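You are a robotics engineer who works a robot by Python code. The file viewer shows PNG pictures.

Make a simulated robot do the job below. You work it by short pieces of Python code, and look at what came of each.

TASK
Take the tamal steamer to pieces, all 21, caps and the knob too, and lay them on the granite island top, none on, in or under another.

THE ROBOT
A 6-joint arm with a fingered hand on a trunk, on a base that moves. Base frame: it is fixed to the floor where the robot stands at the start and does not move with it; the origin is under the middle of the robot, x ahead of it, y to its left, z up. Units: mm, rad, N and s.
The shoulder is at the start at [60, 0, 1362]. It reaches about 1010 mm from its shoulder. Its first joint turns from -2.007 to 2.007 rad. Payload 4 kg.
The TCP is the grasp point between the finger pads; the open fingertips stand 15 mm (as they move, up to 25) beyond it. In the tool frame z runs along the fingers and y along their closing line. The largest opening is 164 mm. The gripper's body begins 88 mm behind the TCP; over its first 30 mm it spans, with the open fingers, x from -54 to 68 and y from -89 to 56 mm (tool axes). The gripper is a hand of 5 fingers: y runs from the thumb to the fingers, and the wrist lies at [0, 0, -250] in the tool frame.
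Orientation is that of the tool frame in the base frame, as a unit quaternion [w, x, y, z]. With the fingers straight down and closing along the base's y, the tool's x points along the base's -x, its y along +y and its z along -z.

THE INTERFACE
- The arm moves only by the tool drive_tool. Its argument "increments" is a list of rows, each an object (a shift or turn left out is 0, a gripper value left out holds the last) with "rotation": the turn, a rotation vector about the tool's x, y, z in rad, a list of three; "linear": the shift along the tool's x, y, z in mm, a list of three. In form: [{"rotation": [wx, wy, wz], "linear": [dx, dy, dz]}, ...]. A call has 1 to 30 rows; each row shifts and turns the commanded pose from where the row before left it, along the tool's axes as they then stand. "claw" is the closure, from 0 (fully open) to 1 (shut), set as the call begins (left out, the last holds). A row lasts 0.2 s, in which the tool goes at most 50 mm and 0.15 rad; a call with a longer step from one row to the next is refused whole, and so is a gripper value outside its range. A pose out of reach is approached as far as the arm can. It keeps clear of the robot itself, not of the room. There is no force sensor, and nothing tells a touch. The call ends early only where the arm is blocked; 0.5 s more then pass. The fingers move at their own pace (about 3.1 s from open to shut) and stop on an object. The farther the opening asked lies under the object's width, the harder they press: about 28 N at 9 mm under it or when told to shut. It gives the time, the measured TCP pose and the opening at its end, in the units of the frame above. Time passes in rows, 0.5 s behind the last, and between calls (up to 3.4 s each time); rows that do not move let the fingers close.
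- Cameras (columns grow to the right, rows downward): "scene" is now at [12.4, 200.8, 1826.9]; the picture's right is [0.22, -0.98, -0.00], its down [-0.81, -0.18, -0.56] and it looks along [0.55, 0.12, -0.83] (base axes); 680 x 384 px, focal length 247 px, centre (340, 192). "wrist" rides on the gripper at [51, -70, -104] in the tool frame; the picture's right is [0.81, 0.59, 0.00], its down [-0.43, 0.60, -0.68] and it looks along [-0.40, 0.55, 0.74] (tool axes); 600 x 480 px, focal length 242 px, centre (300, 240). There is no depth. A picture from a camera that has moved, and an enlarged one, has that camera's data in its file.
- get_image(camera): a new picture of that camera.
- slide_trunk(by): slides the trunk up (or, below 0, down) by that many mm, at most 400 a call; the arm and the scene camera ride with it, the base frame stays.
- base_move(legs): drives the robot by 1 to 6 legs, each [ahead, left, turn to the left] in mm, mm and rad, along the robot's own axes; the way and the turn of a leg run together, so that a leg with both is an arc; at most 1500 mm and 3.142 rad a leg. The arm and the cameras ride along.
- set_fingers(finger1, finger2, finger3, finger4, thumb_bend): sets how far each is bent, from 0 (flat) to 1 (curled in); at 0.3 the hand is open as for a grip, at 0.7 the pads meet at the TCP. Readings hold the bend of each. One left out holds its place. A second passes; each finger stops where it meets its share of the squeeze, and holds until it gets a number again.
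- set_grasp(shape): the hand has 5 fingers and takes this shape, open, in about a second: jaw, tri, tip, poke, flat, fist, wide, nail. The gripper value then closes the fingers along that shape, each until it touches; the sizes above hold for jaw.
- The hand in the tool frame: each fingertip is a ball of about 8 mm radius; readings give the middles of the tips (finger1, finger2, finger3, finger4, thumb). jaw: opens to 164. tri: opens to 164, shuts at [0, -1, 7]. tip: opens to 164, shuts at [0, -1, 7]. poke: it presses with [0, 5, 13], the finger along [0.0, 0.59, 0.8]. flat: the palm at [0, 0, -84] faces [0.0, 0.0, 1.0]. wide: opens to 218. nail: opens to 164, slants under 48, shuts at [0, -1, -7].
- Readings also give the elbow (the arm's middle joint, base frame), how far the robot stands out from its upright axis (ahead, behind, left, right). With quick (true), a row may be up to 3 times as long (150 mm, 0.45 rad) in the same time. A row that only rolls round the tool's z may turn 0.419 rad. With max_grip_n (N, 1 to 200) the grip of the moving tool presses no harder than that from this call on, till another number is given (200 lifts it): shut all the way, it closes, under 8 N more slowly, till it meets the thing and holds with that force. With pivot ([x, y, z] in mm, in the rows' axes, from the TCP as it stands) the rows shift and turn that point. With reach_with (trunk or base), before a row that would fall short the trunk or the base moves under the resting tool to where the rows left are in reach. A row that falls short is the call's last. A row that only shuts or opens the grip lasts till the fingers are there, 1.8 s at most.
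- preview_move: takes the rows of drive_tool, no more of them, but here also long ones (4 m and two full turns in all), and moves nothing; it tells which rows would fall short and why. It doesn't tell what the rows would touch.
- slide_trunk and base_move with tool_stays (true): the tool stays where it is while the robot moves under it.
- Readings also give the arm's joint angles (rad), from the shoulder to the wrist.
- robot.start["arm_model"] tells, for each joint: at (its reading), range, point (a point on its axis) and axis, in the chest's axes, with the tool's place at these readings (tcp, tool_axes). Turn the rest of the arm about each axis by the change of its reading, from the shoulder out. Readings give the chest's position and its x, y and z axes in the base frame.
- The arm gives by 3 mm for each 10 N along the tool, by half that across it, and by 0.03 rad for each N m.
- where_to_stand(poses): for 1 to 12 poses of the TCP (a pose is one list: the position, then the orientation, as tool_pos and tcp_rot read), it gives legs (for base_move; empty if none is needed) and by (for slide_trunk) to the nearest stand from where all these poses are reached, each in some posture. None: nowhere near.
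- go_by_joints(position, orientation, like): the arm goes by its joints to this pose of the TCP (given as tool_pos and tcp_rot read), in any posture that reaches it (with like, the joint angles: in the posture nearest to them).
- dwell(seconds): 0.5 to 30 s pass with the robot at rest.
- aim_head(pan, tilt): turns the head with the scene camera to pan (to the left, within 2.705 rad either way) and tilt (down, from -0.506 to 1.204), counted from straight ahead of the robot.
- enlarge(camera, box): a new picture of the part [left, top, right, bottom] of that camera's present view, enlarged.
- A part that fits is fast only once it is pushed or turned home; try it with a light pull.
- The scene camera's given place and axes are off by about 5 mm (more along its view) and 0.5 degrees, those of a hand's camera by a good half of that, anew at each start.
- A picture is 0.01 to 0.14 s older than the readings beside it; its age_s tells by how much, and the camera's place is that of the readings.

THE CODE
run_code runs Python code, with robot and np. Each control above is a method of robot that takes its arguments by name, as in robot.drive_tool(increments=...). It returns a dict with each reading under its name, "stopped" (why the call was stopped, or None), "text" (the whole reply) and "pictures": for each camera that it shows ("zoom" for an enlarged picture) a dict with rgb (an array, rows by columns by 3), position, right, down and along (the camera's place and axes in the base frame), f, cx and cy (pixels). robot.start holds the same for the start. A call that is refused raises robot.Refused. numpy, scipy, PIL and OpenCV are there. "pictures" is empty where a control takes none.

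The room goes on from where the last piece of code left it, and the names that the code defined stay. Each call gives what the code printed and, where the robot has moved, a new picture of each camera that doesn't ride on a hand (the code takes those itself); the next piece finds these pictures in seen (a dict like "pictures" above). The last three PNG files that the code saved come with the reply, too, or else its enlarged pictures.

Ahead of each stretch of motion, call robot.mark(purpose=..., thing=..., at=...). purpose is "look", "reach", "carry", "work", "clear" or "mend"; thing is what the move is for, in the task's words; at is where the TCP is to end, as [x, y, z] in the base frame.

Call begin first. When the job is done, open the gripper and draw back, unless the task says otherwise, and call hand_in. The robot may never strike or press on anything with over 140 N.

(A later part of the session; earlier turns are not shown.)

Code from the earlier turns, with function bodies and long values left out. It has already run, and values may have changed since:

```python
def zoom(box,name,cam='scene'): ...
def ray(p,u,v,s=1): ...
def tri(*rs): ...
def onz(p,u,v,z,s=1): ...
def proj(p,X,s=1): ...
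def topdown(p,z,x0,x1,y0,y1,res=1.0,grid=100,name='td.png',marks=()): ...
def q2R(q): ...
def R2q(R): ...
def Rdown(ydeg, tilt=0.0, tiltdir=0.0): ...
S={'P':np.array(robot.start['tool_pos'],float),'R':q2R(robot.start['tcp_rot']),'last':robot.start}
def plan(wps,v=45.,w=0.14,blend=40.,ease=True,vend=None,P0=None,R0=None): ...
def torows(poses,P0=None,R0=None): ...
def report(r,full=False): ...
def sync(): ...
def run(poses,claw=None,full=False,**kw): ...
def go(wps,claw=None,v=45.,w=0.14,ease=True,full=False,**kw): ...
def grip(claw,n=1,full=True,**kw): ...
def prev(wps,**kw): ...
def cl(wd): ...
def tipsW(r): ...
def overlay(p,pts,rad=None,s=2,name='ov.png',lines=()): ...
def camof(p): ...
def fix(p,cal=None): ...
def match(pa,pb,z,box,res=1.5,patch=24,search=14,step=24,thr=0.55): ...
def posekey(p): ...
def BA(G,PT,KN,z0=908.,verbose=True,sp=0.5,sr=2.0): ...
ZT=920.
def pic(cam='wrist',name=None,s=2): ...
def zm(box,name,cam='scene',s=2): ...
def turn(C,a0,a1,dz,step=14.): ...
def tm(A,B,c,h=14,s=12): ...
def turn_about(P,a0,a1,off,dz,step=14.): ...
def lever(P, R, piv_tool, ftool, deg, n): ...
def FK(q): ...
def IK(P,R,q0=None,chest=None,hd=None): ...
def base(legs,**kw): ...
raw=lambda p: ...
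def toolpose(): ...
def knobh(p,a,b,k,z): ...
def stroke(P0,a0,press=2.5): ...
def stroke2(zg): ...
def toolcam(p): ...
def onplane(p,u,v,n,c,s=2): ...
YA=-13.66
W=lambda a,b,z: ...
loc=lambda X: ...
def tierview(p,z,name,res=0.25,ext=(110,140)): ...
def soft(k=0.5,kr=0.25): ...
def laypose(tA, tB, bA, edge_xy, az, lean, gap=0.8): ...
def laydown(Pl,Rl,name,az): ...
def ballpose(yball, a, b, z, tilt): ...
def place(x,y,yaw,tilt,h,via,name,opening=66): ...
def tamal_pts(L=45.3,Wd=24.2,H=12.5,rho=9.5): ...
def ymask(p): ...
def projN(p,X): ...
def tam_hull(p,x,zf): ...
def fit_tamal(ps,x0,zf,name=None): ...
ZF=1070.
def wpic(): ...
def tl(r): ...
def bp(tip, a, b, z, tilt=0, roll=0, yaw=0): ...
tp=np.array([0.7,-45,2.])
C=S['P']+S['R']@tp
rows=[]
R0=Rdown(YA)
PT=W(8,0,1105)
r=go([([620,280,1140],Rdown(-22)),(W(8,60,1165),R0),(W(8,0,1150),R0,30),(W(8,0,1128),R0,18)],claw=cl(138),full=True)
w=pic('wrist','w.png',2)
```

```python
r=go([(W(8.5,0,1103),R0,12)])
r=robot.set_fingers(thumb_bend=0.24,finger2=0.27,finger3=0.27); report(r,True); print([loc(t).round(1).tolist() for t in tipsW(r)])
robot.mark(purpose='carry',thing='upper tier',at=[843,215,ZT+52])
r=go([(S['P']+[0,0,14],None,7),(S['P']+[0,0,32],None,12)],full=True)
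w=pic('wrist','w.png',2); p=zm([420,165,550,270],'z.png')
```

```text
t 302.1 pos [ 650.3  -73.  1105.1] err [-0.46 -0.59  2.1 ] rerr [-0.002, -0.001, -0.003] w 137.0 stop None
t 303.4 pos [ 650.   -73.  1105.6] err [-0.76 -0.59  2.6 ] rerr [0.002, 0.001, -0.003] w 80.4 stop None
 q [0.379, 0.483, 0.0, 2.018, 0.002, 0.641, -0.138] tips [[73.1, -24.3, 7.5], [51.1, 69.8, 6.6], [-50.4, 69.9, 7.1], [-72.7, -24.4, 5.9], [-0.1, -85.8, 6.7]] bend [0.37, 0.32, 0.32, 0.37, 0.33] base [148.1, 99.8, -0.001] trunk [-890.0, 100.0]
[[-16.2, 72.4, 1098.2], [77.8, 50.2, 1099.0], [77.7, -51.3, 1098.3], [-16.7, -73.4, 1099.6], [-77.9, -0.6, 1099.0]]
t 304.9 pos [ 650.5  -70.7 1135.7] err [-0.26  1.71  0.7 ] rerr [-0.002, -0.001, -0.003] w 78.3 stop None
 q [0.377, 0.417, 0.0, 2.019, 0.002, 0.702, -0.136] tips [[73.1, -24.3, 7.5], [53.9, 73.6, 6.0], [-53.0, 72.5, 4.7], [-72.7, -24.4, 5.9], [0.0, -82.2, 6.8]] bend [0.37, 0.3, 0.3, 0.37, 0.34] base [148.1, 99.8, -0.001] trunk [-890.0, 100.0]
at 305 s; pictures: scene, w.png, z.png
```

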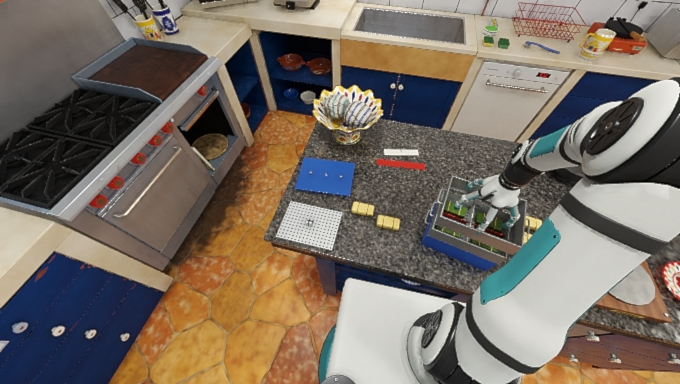

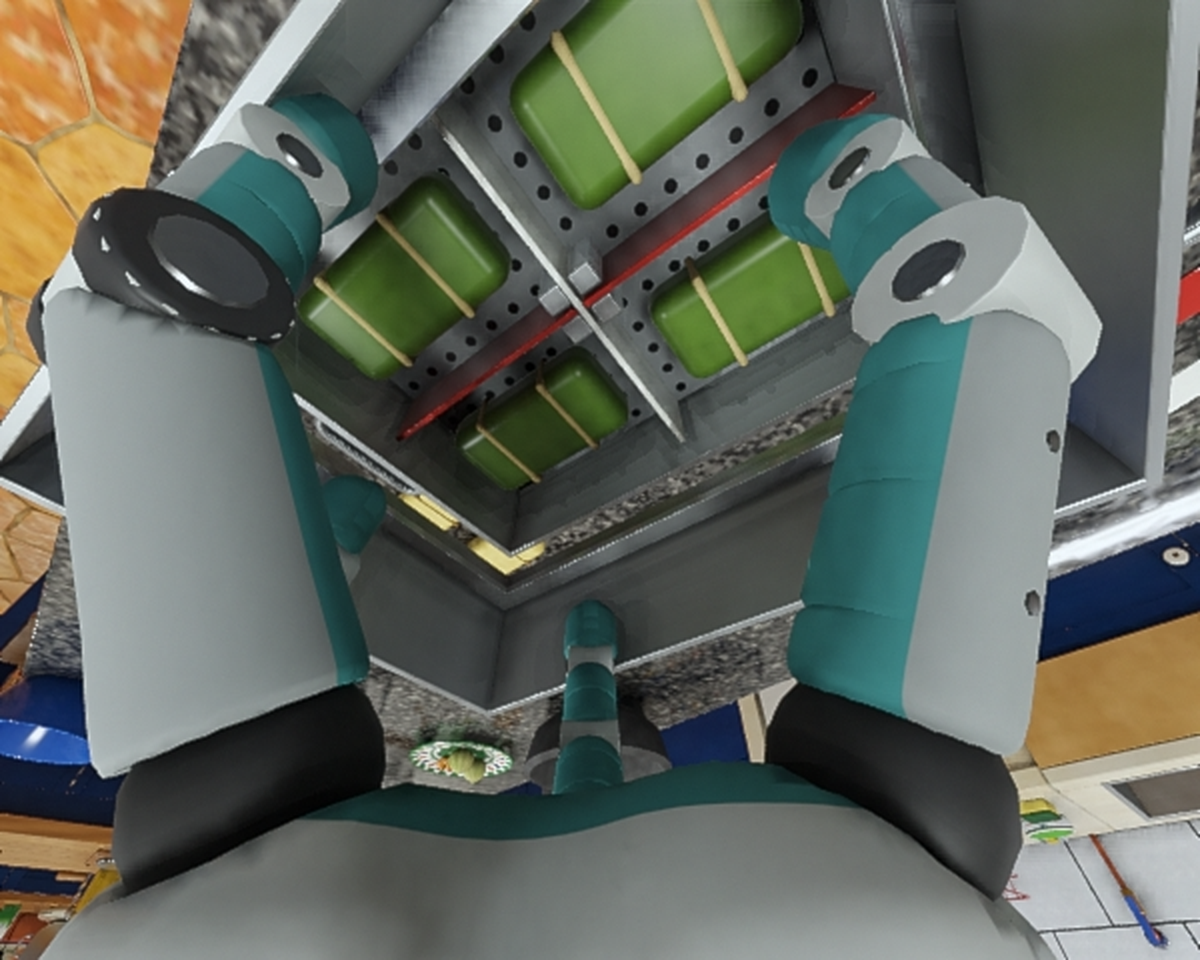

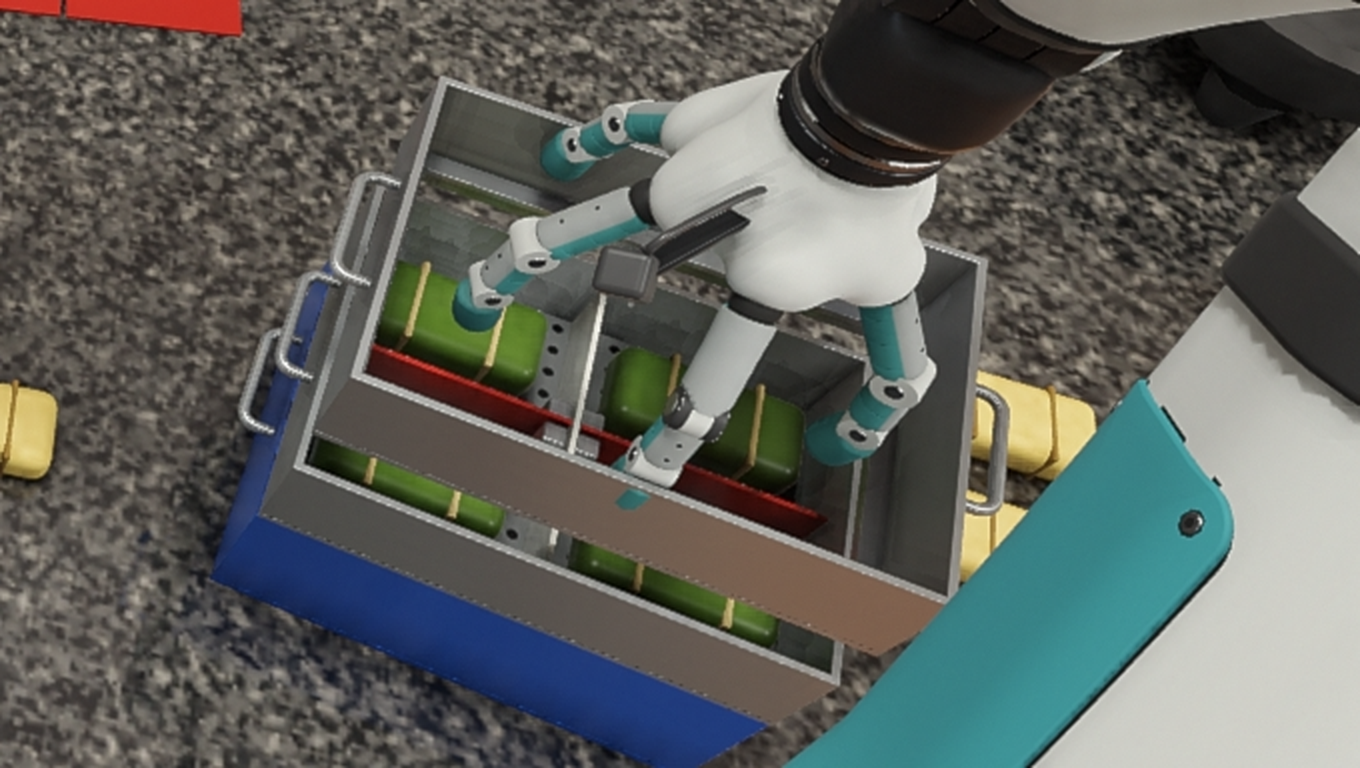

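```python
RB=Rdown(-1)
soft()
r=go([(S['P']+[10,15,12],None,25),([780,190,1145],Rdown(-5),40),([838,216,1090],RB,40),([838,216,ZT+66],RB,22)])
p=zm([340,135,460,225],'z.png'); w=pic('wrist','w.png',2)
soft(0.6,0.3)
r=go([([838,216,ZT+51],RB,6)],full=True)
```

```text
t 309.3 pos [836.6 217.  985.3] err [-1.4  1.  -0.7] rerr [0.0, 0.0, 0.0] w 78.2 stop None
t 310.8 pos [838.8 215.3 975.2] err [ 0.8 -0.7  4.2] rerr [0.003, 0.003, 0.0] w 78.7 stop None
 q [-0.176, 1.084, 0.0, 1.295, 0.007, 0.763, 0.188] tips [[73.1, -24.3, 7.5], [53.6, 71.4, 7.7], [-52.9, 72.0, 6.5], [-72.7, -24.4, 5.9], [-0.7, -83.1, 6.4]] bend [0.37, 0.3, 0.3, 0.37, 0.33] base [148.1, 99.8, -0.001] trunk [-890.0, 100.0]
at 311 s; pictures: scene, z.png, w.png
```

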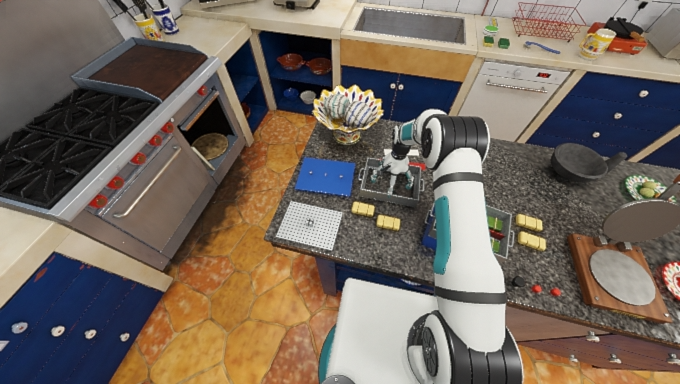

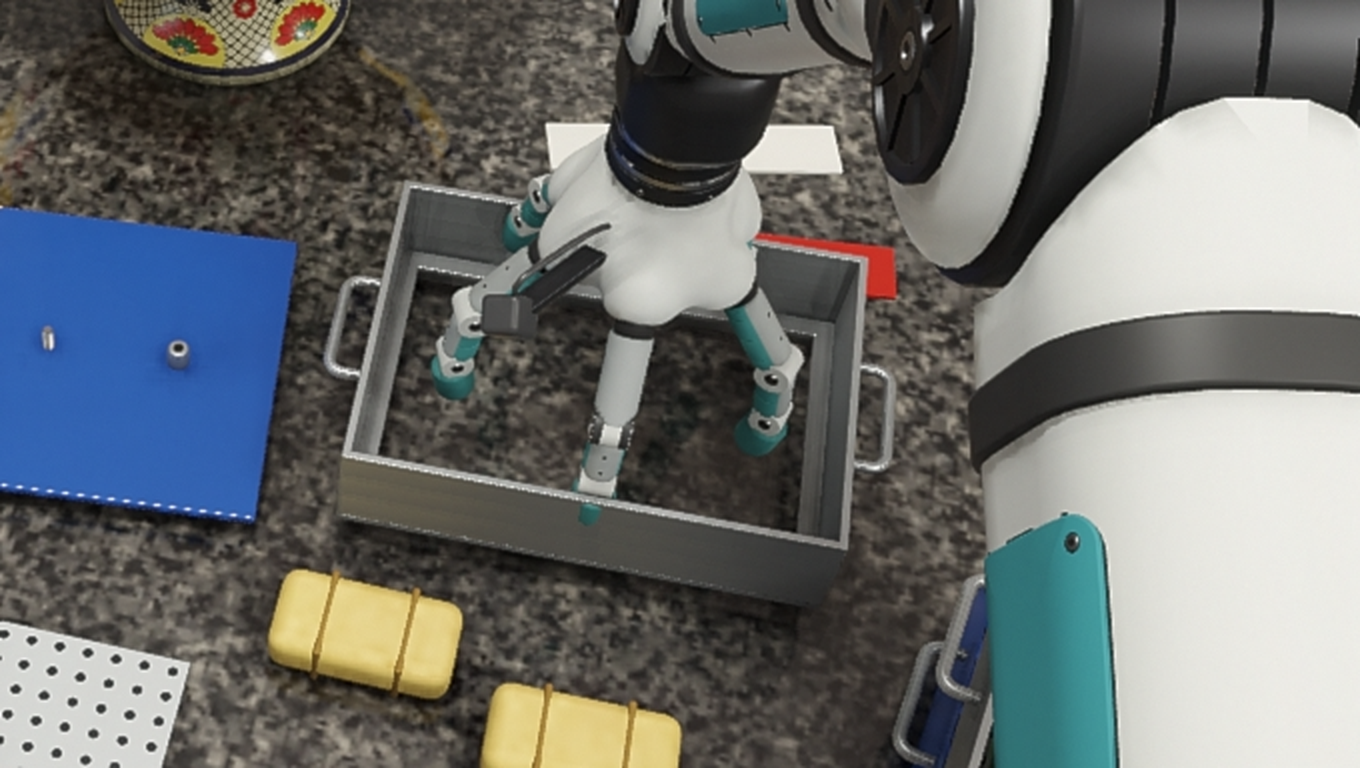

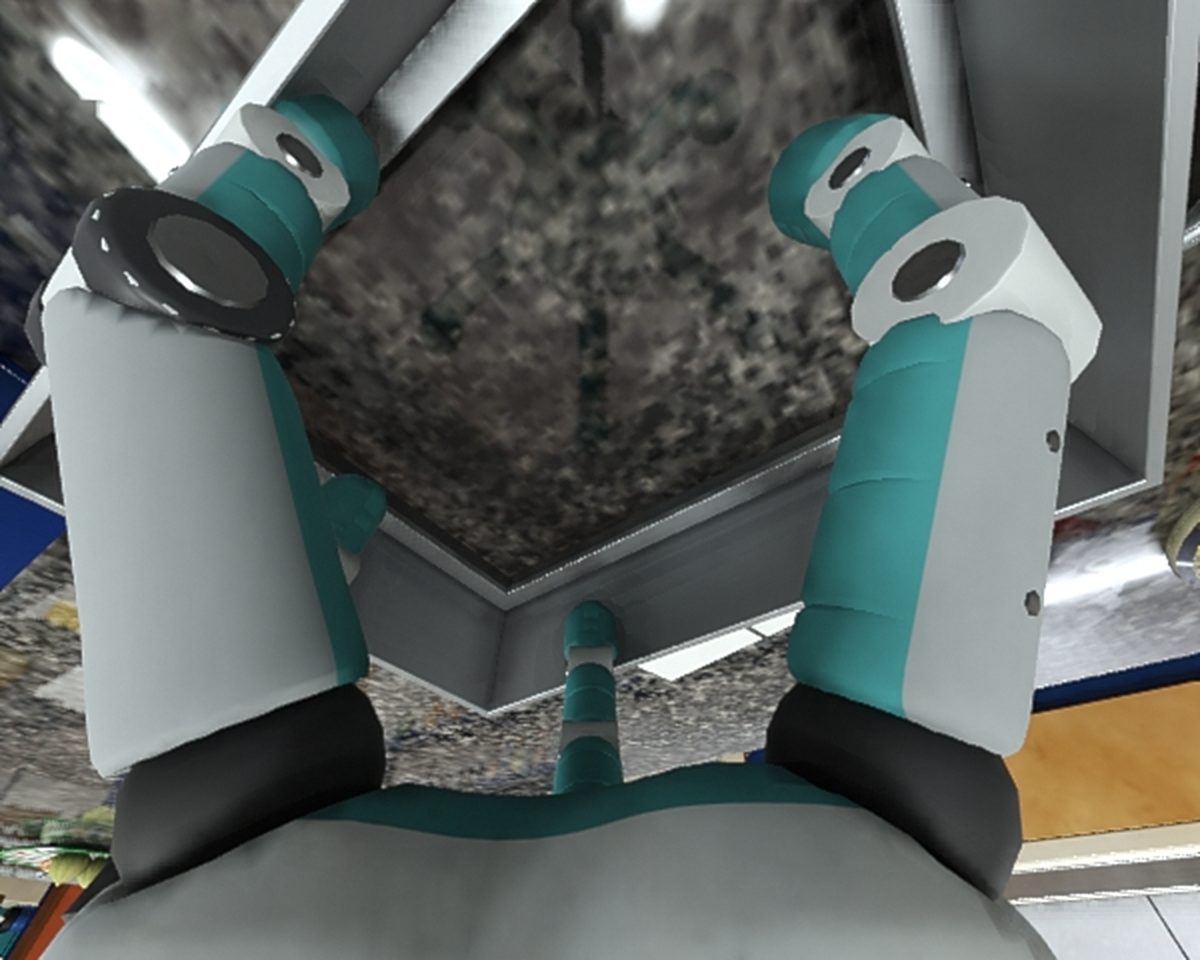

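```python
robot.mark(purpose='clear',thing='upper tier',at=[838,216,1030])
r=run([(S['P']+[0,0,d],RB) for d in (2,4)],claw=cl(130))
r=go([([836,212,1040],RB,25)])
ZF2=ZF-56.5
Rw=Rdown(YA+90)
robot.mark(purpose='reach',thing='white divider (lower tier)',at=W(45,1.8,ZF2+35).tolist())
r=robot.set_grasp(shape='tri'); report(r)
soft()
r=go([([800,150,1095],Rdown(20)),(W(45,20,1110),Rdown(68)),(W(45,1.8,1095),Rw,25),(W(45,1.8,ZF2+56),Rw,16)],claw=cl(12),full=True)
w=pic('wrist','w.png',2); tierview(w,ZF2+33,'tv.png'); print(tl(r)); p=zm([340,135,540,270],'z.png')
```

```text
t 311.7 pos [839.3 214.4 975.3] err [ 1.3 -1.6  0.3] rerr [0.0, 0.0, 0.0] w 135.2 stop None
t 313.1 pos [ 836.   211.1 1040.1] err [ 0.  -0.9  0.1] rerr [0.0, 0.0, 0.0] w 129.7 stop None
t 314.0 pos [ 836.2  211.2 1040.1] err [ 0.2 -0.8  0.1] rerr [0.0, 0.0, 0.0] w 162.4 stop None
t 317.7 pos [ 686.5  -81.  1071. ] err [-0.15 -1.72  1.5 ] rerr [-0.002, 0.0, -0.004] w 12.6 stop None
 q [0.367, 0.627, 0.0, 1.887, 0.002, 0.627, -1.695] tips [[113.6, -36.8, -11.3], [7.7, 11.0, 6.0], [-8.8, 10.7, 6.0], [-113.0, -37.1, -10.6], [-0.3, -14.3, 7.2]] bend [0.0, 0.67, 0.67, 0.0, 0.67] base [148.1, 99.8, -0.001] trunk [-890.0, 100.0]
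[[37.6, 11.1, 1065.0], [54.1, 10.7, 1065.0], [45.5, -14.2, 1063.8]]
at 318 s; pictures: scene, w.png, tv.png, z.png
```

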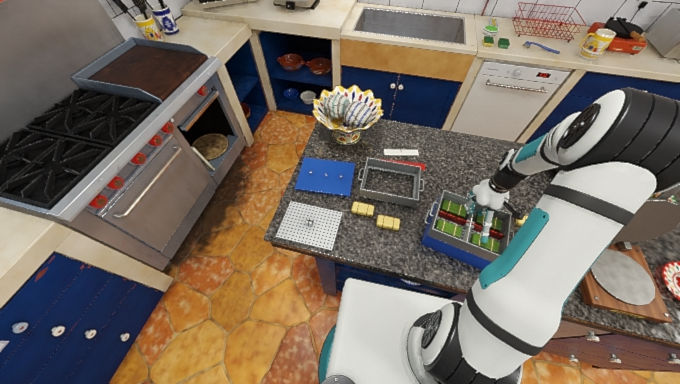

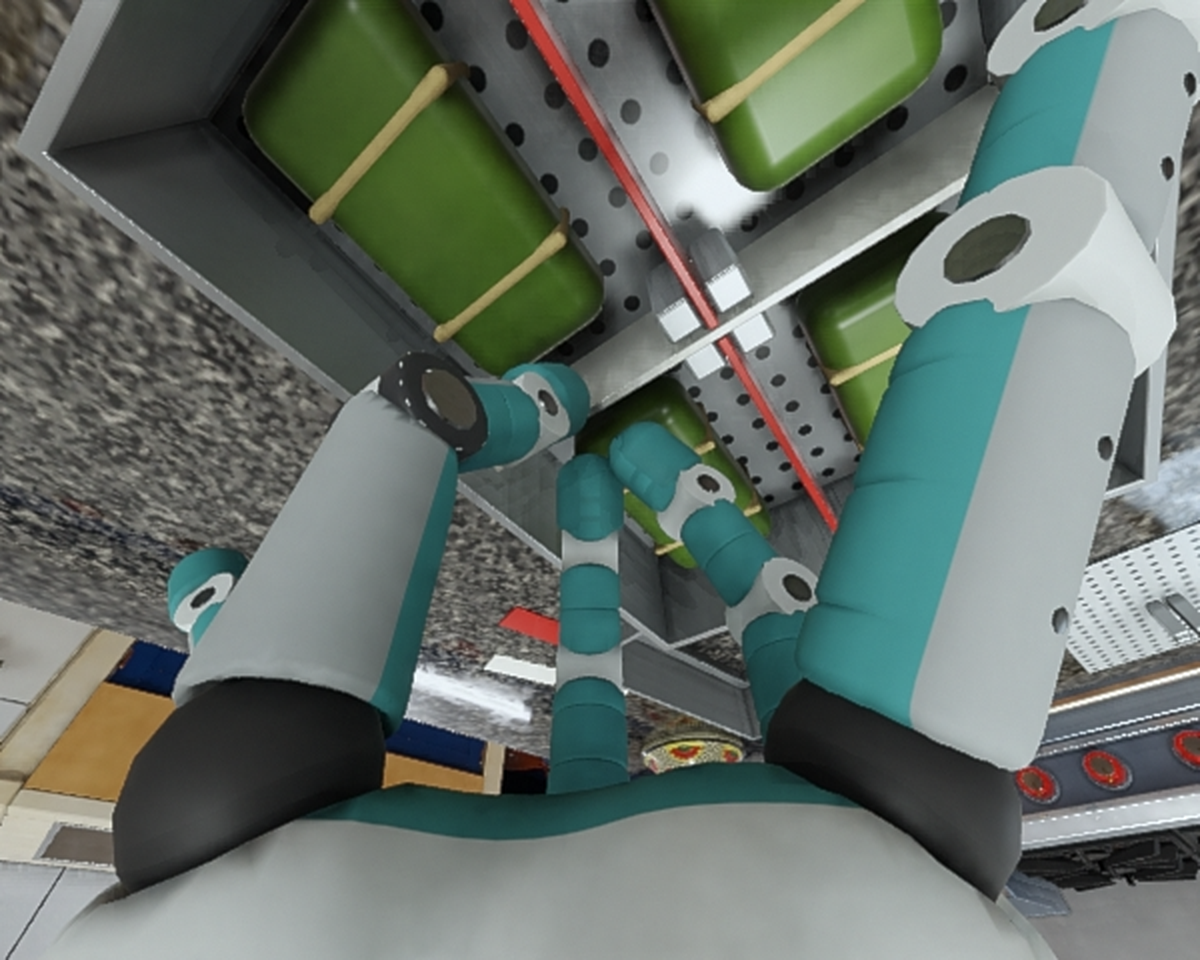

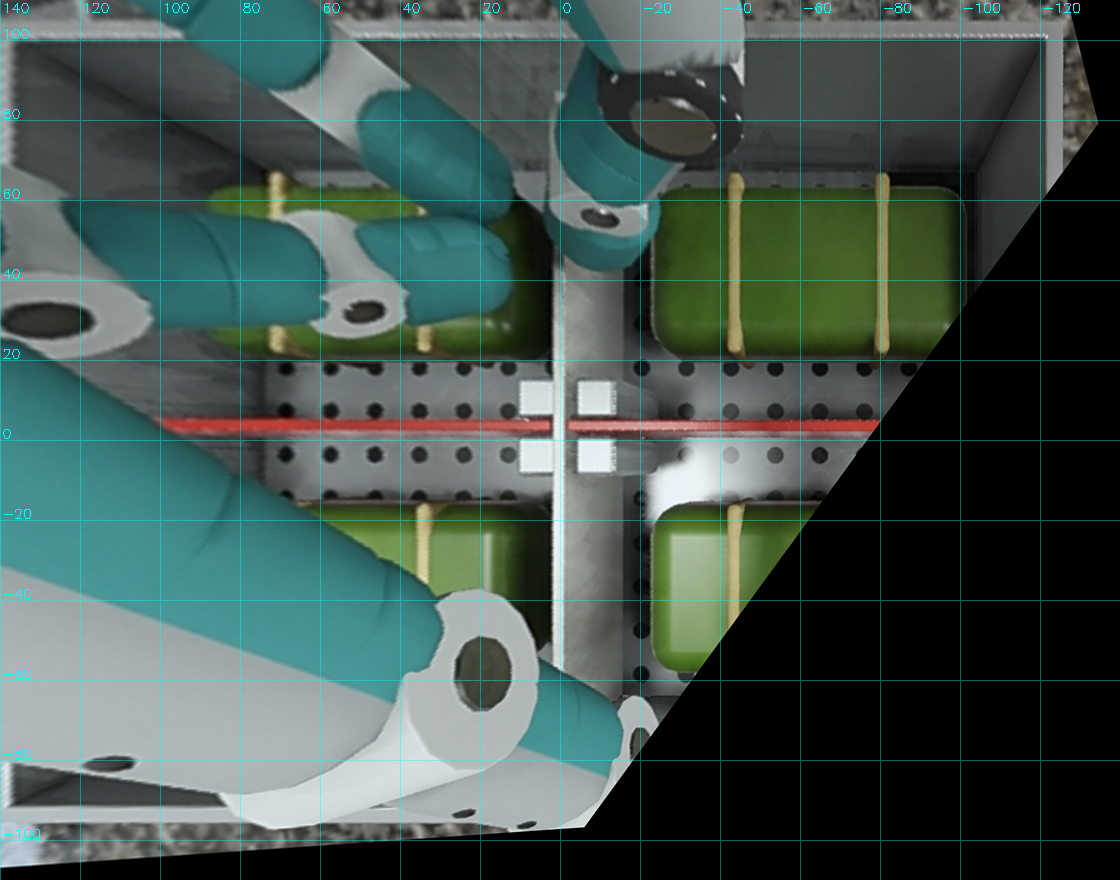

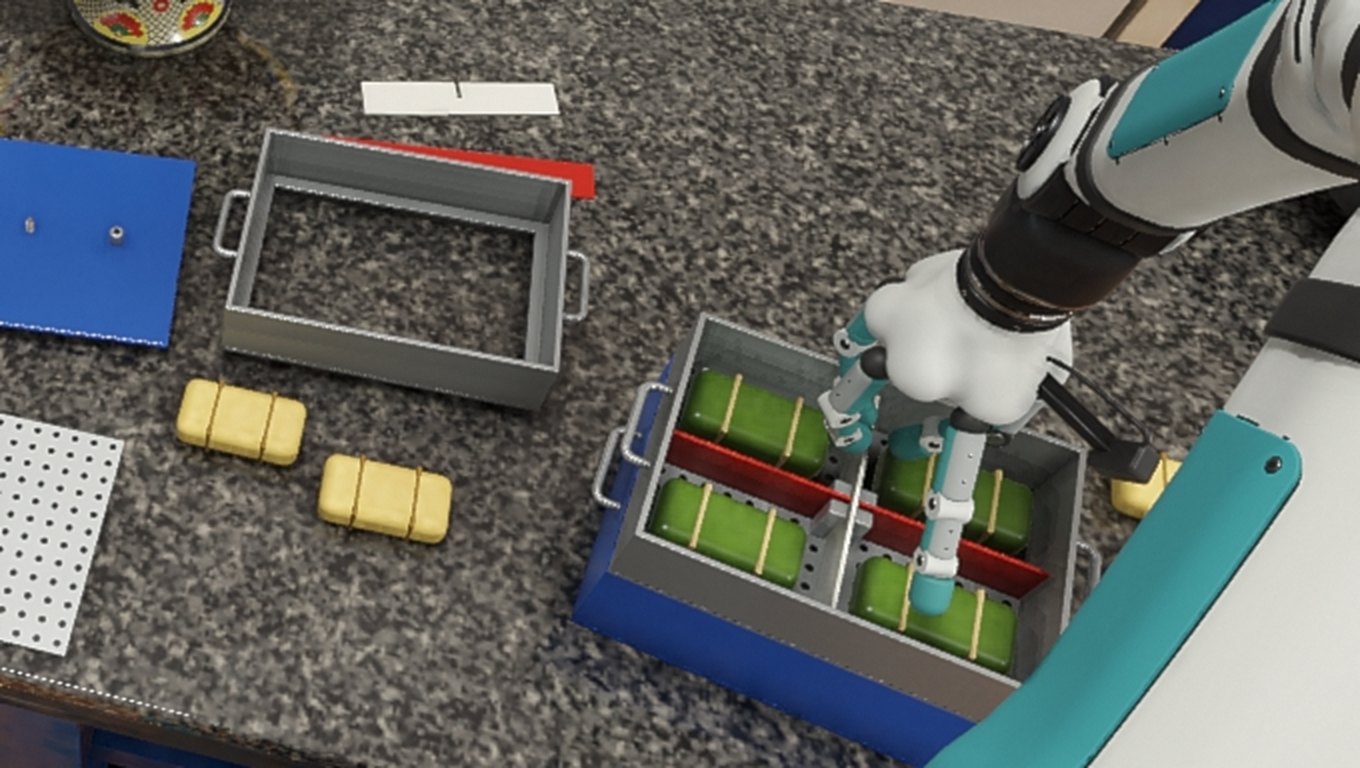

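```python
soft(0.8,0.3)
r=go([(W(46,2.0,ZF2+42),Rw,9),(W(46,2.0,ZF2+34.5),Rw,6)]); print(tl(r))
r=grip(1.0,max_grip_n=15); print(tl(r))
robot.mark(purpose='carry',thing='white divider (lower tier)',at=[1045,-40,ZT+30])
r=go([(S['P']+[0,0,20],None,8),(S['P']+[0,0,42],None,12),(S['P']+[0,0,66],None,22)],full=True)
w=pic('wrist','w.png',2); p=zm([420,165,550,270],'z.png')
```

```text
t 319.2 pos [ 689.   -80.3 1048.5] err [ 1.33 -0.98  0.5 ] rerr [-0.0, -0.002, 0.002] w 12.3 stop None
[[39.4, 11.3, 1042.3], [55.2, 11.0, 1042.5], [47.1, -11.2, 1042.7]]
t 320.5 pos [ 688.1  -81.1 1047.8] err [ 0.43 -1.78 -0.2 ] rerr [0.0, 0.0, 0.002] w 0.5 stop None
 q [0.365, 0.677, 0.0, 1.874, 0.0, 0.59, -1.702] tips [[105.6, -34.1, -3.6], [6.2, 7.2, 6.9], [-6.0, 7.9, 7.0], [-102.2, -33.3, -0.9], [0.0, -6.3, 5.1]] bend [0.13, 0.69, 0.69, 0.15, 0.71] base [148.1, 99.8, -0.001] trunk [-890.0, 100.0]
[[40.6, 7.6, 1040.9], [52.8, 8.3, 1040.8], [46.8, -5.9, 1042.7]]
t 322.5 pos [ 689.5  -79.2 1114.6] err [1.83 0.12 0.6 ] rerr [-0.0, -0.002, 0.002] w 0.5 stop None
 q [0.361, 0.541, 0.0, 1.887, 0.0, 0.714, -1.698] tips [[100.0, -31.5, -0.2], [6.2, 7.2, 6.9], [-6.0, 7.9, 7.0], [-95.7, -31.4, 2.8], [0.4, -4.4, 5.0]] bend [0.17, 0.69, 0.69, 0.21, 0.71] base [148.1, 99.8, -0.001] trunk [-890.0, 100.0]
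at 322 s; pictures: scene, w.png, z.png
```

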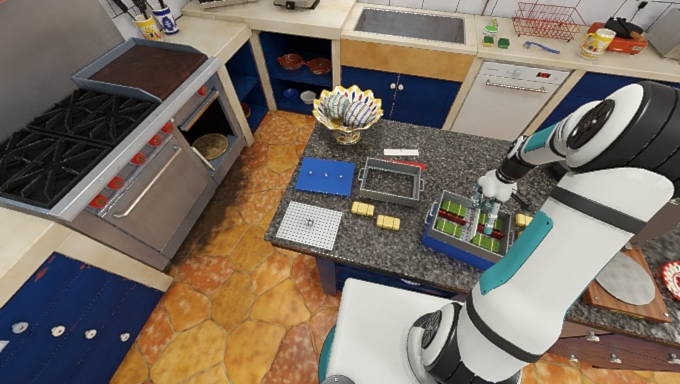

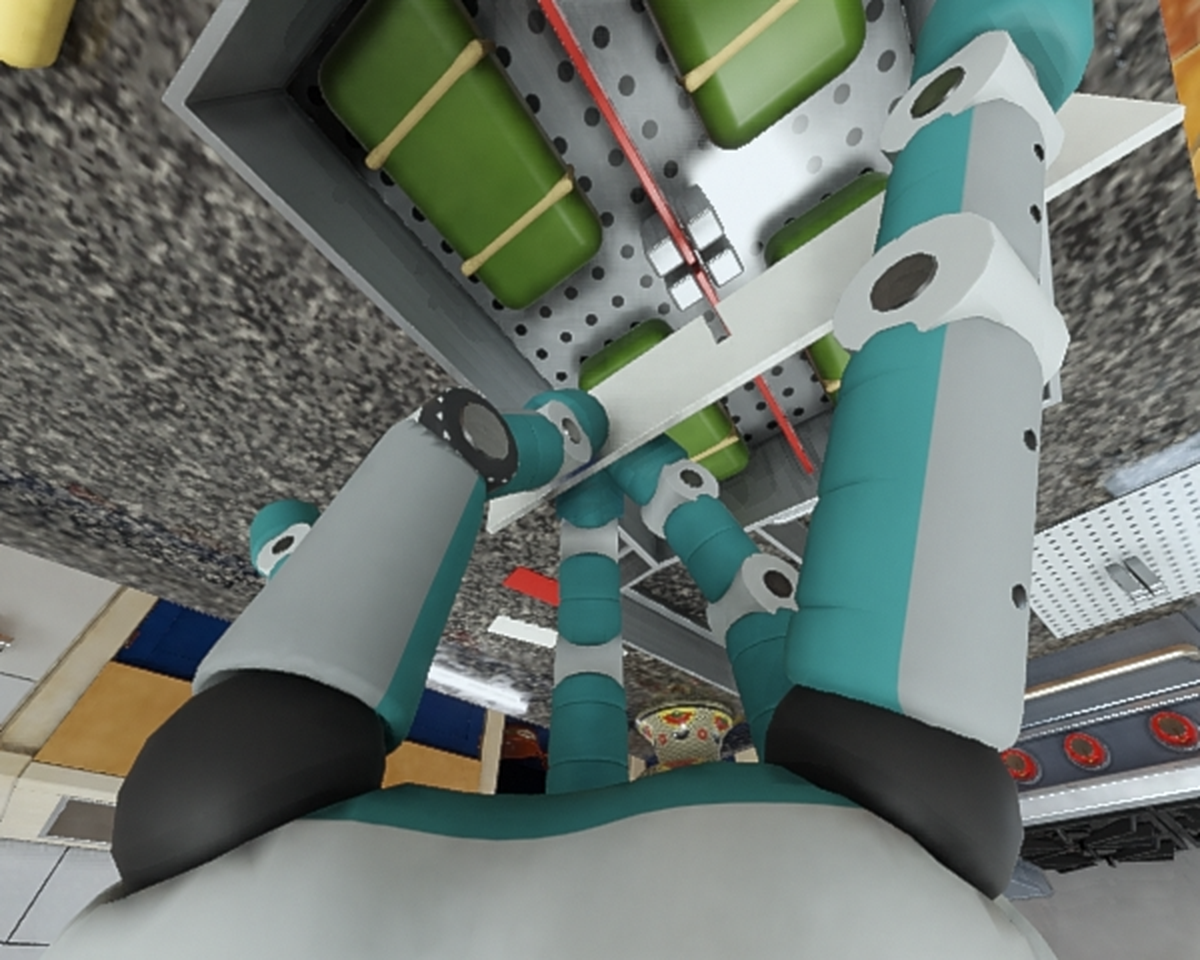

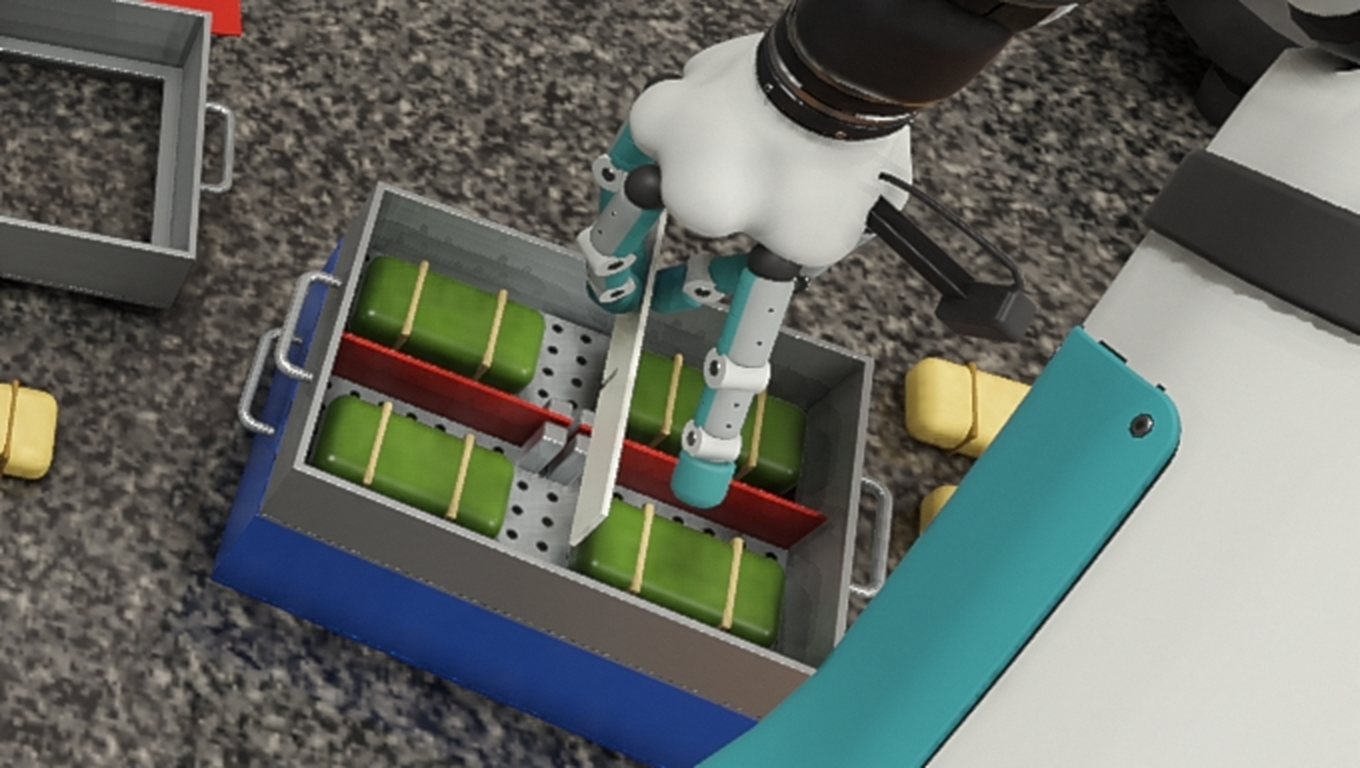

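```python
P,R=toolpose() if False else (np.array(S['last']['tool_pos']),q2R(S['last']['tcp_rot']))
def tri2(p1,uv1,p2,uv2,s=2):
    def rr(p,uv):
        d=p['along']+p['right']*(uv[0]/s-p['cx'])/p['f']+p['down']*(uv[1]/s-p['cy'])/p['f']; return np.array(p['position']),d/np.linalg.norm(d)
    (o1,d1),(o2,d2)=rr(p1,uv1),rr(p2,uv2)
    t=np.linalg.lstsq(np.stack([d1,-d2],1),o2-o1,rcond=None)[0]
    return o1+t[0]*d1,np.linalg.norm(o1+t[0]*d1-o2-t[1]*d2)
def onty(p,uv,y,s=2):
    d=p['along']+p['right']*(uv[0]/s-p['cx'])/p['f']+p['down']*(uv[1]/s-p['cy'])/p['f']; o=R.T@(np.array(p['position'])-P); d=R.T@d
    return o+d*(y-o[1])/d[1]
for a,b in [((1184,110),(604,517)),((1073,93),(572,546))]:
    X,e=tri2(w,a,p,b); print((R.T@(X-P)).round(1),e)
for y in (0,1.5,3):
    print(y,[onty(w,uv,y).round(1).tolist() for uv in [(1184,110),(1073,93),(490,531),(600,462),(591,388),(700,313),(884,196)]])
```

```text
[129.1  -0.1   6.1] 1.6205760901533994
[130.6   0.5  35.2] 1.5804763732122966
0 [[129.2, 0.0, 6.3], [130.0, 0.0, 34.1], [-35.8, 0.0, -4.9], [3.6, 0.0, -1.3], [0.4, 0.0, 38.3], [40.9, 0.0, 41.7], [93.8, 0.0, 41.4]]
1.5 [[130.9, 1.5, 8.6], [131.7, 1.5, 37.1], [-37.7, 1.5, -2.8], [2.6, 1.5, 0.8], [-0.8, 1.5, 41.3], [40.7, 1.5, 44.8], [94.7, 1.5, 44.5]]
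3 [[132.6, 3.0, 10.9], [133.4, 3.0, 40.0], [-39.6, 3.0, -0.7], [1.5, 3.0, 3.0], [-1.9, 3.0, 44.4], [40.5, 3.0, 47.9], [95.6, 3.0, 47.6]]
at 322 s; pictures: none, as the robot has not moved
```

```python
tA=np.array([129.3,0.3,6.3]);tB=np.array([-36,0.3,-4.6])
for y in (-4,-3,-2,-1,0,1): 
    q=onty(p,(572,546),y); print(y,q.round(1),np.linalg.norm(q-tA).round(1))
bA=np.array([127,-2.3,41.5])
for exy,az in [((1058,-45),-10),((1050,-50),-10)]:
    Pl,Rl=laypose(tA,tB,bA,exy,az,26); print(Pl,IK(Pl,Rl),IK(Pl+[0,0,25],Rl))
    print([ (Pl+Rl@np.array(t)).round().tolist() for t in S['last']['fingertips']],[(Pl+Rl@t).round().tolist() for t in (tA,tB,bA)])
```

```text
-4 [125.3  -4.   45.2] 39.4
-3 [127.2  -3.   42.2] 36.1
-2 [129.1  -2.   39.1] 32.9
-1 [131.   -1.   36.1] 29.8
0 [132.9   0.   33. ] 27.0
1 [134.8   1.   30. ] 24.3
[1035.48  -88.35  951.05] (array([ 0.26,  1.51,  0.  ,  0.6 ,  0.22,  0.51, -0.27]), 0.0) (array([ 0.26,  1.44,  0.  ,  0.68,  0.22,  0.51, -0.27]), 0.0)
[[1023.0, 15.0, 941.0], [1046.0, -83.0, 949.0], [1045.0, -96.0, 949.0], [997.0, -178.0, 927.0], [1034.0, -87.0, 945.0]] [[1057.0, 39.0, 953.0], [1028.0, -124.0, 953.0], [1072.0, 37.0, 921.0]]
[1027.48  -93.35  951.05] (array([ 0.27,  1.48,  0.  ,  0.68,  0.25,  0.48, -0.3 ]), 0.0) (array([ 0.27,  1.41,  0.  ,  0.74,  0.25,  0.48, -0.3 ]), 0.0)
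[[1015.0, 10.0, 941.0], [1038.0, -88.0, 949.0], [1037.0, -101.0, 949.0], [989.0, -183.0, 927.0], [1026.0, -92.0, 945.0]] [[1049.0, 34.0, 953.0], [1020.0, -129.0, 953.0], [1064.0, 32.0, 921.0]]
at 322 s; pictures: none, as the robot has not moved
```

```python
bA=np.array([127.4,-2.8,41.4]); az=-10
Pl,Rl=laypose(tA,tB,bA,(1048,-55),az,21); print(Pl,IK(Pl,Rl),[(Pl+Rl@np.array(t)).round().tolist() for t in S['last']['fingertips']])
if IK(Pl,Rl)[1]<0.5 and IK(Pl,Rl)[0][3]>0.4:
    robot.mark(purpose='carry',thing='white divider (lower tier)',at=Pl.tolist())
    soft()
    r=go([([780,-90,1125],Rdown(55,3,-10),35),([930,-95,1090],Rdown(12,14,-10),35),(Pl+[-8,0,55],Rl,30),(Pl+[0,0,20],Rl,18)],full=True)
    w=pic('wrist','w.png',2); P,R=np.array(r['tool_pos']),q2R(r['tcp_rot'])
    print([onty(w,uv,0).round(1).tolist() for uv in [(1184,110),(490,531)]])
```

```text
[1028.15  -98.82  952.04] (array([ 0.27,  1.58,  0.  ,  0.46,  0.18,  0.67, -0.23]), 0.0) [[1015.0, 5.0, 944.0], [1038.0, -94.0, 949.0], [1037.0, -106.0, 949.0], [988.0, -188.0, 930.0], [1027.0, -98.0, 946.0]]
t 326.6 pos [1028.   -98.8  971.2] err [-0.15  0.02 -0.84] rerr [0.002, -0.001, 0.007] w 0.6 stop None
 q [0.272, 1.492, 0.0, 0.562, 0.188, 0.646, -0.243] tips [[100.0, -31.5, -0.2], [5.5, 8.9, 8.0], [-6.4, 8.0, 7.7], [-95.7, -31.4, 2.8], [-0.1, -3.6, 4.0]] bend [0.17, 0.68, 0.68, 0.21, 0.73] base [148.1, 99.8, -0.001] trunk [-890.0, 100.0]
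[[127.9, 0.0, 4.7], [-35.9, 0.0, -6.1]]
at 327 s; pictures: scene, w.png
```

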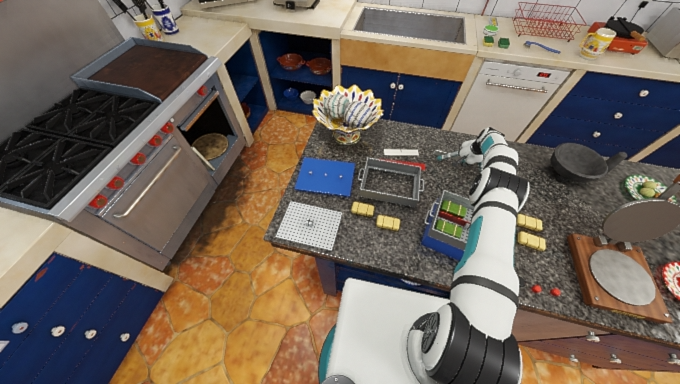

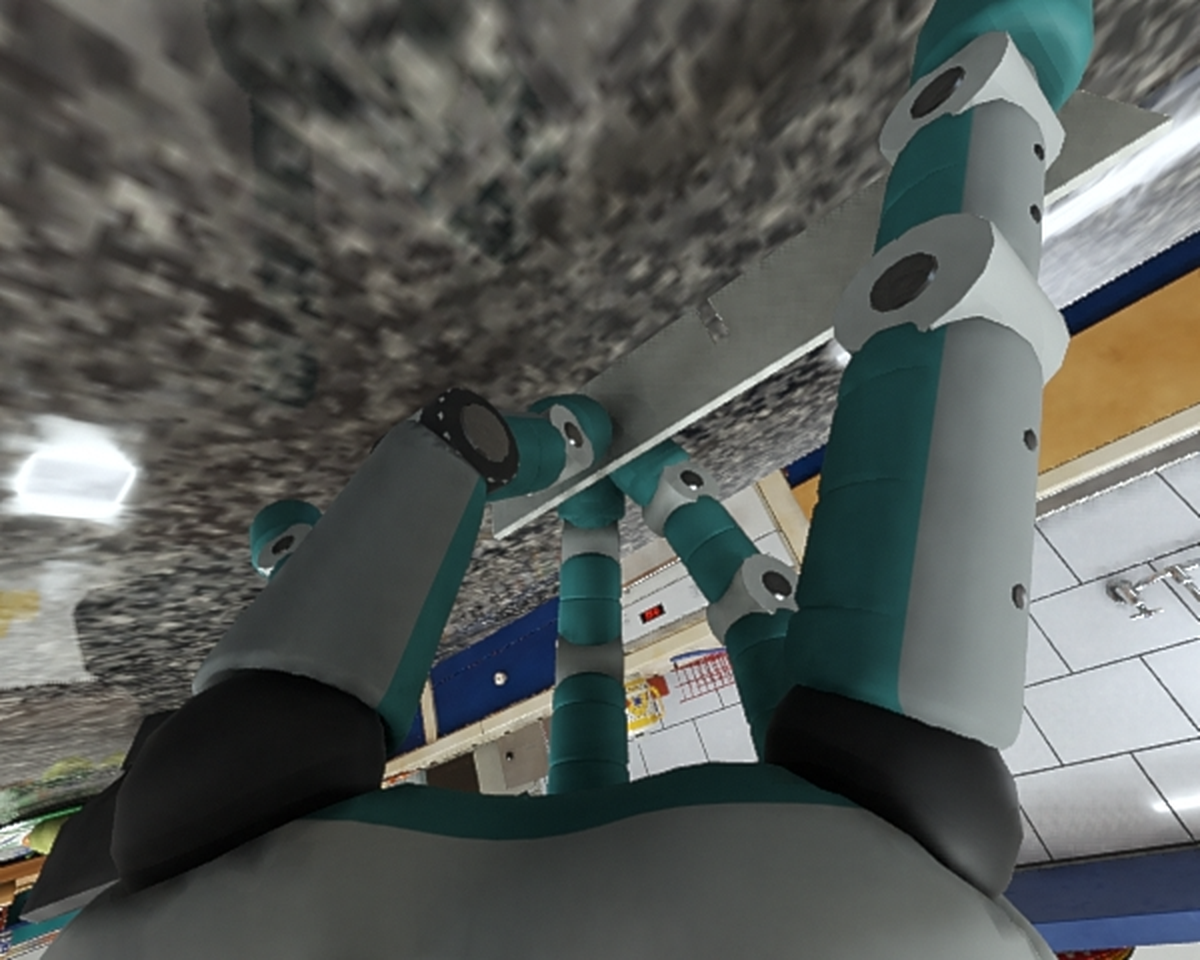

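```python
wp=laydown(Pl,Rl,'white divider (lower tier)',az)
r=go(wp)
R0=Rdown(YA)
robot.mark(purpose='reach',thing='red divider (lower tier)',at=W(2.7,-29,ZF2+35).tolist())
r=go([([880,-105,1085],Rdown(-12,12,-10)),(W(45,-29,1108),R0),(W(2.7,-29,1098),R0,25),(W(2.7,-29,ZF2+56),R0,16)],claw=cl(12),full=True)
w=pic('wrist','w.png',2); tierview(w,ZF2+33,'tv.png'); print(tl(r)); p=zm([380,125,540,215],'z.png')
```

```text
t 327.9 pos [1028.2  -98.6  952.3] err [ 0.05  0.22 -0.04] rerr [0.002, 0.002, -0.004] w 0.6 stop None
t 329.5 pos [1028.2  -98.4  952.5] err [0.05 0.42 0.16] rerr [0.002, 0.002, -0.004] w 34.4 stop None
t 331.4 pos [985.  -91.  991.4] err [ 1.17  0.01 -0.64] rerr [0.001, 0.0, -0.005] w 34.5 stop None
t 334.3 pos [ 637.9  -98.8 1069.6] err [-0.37  0.42  0.1 ] rerr [-0.001, 0.002, 0.003] w 11.7 stop None
 q [0.438, 0.56, 0.0, 2.016, -0.002, 0.565, -0.197] tips [[112.2, -38.0, -11.5], [7.5, 11.1, 7.3], [-8.4, 11.9, 5.9], [-112.9, -37.1, -10.8], [0.2, -13.6, 6.7]] bend [0.0, 0.67, 0.67, 0.0, 0.67] base [148.1, 99.8, -0.001] trunk [-890.0, 100.0]
[[13.3, -21.2, 1062.3], [14.2, -37.1, 1063.7], [-11.4, -28.5, 1062.9]]
at 334 s; pictures: scene, w.png, tv.png, z.png
```

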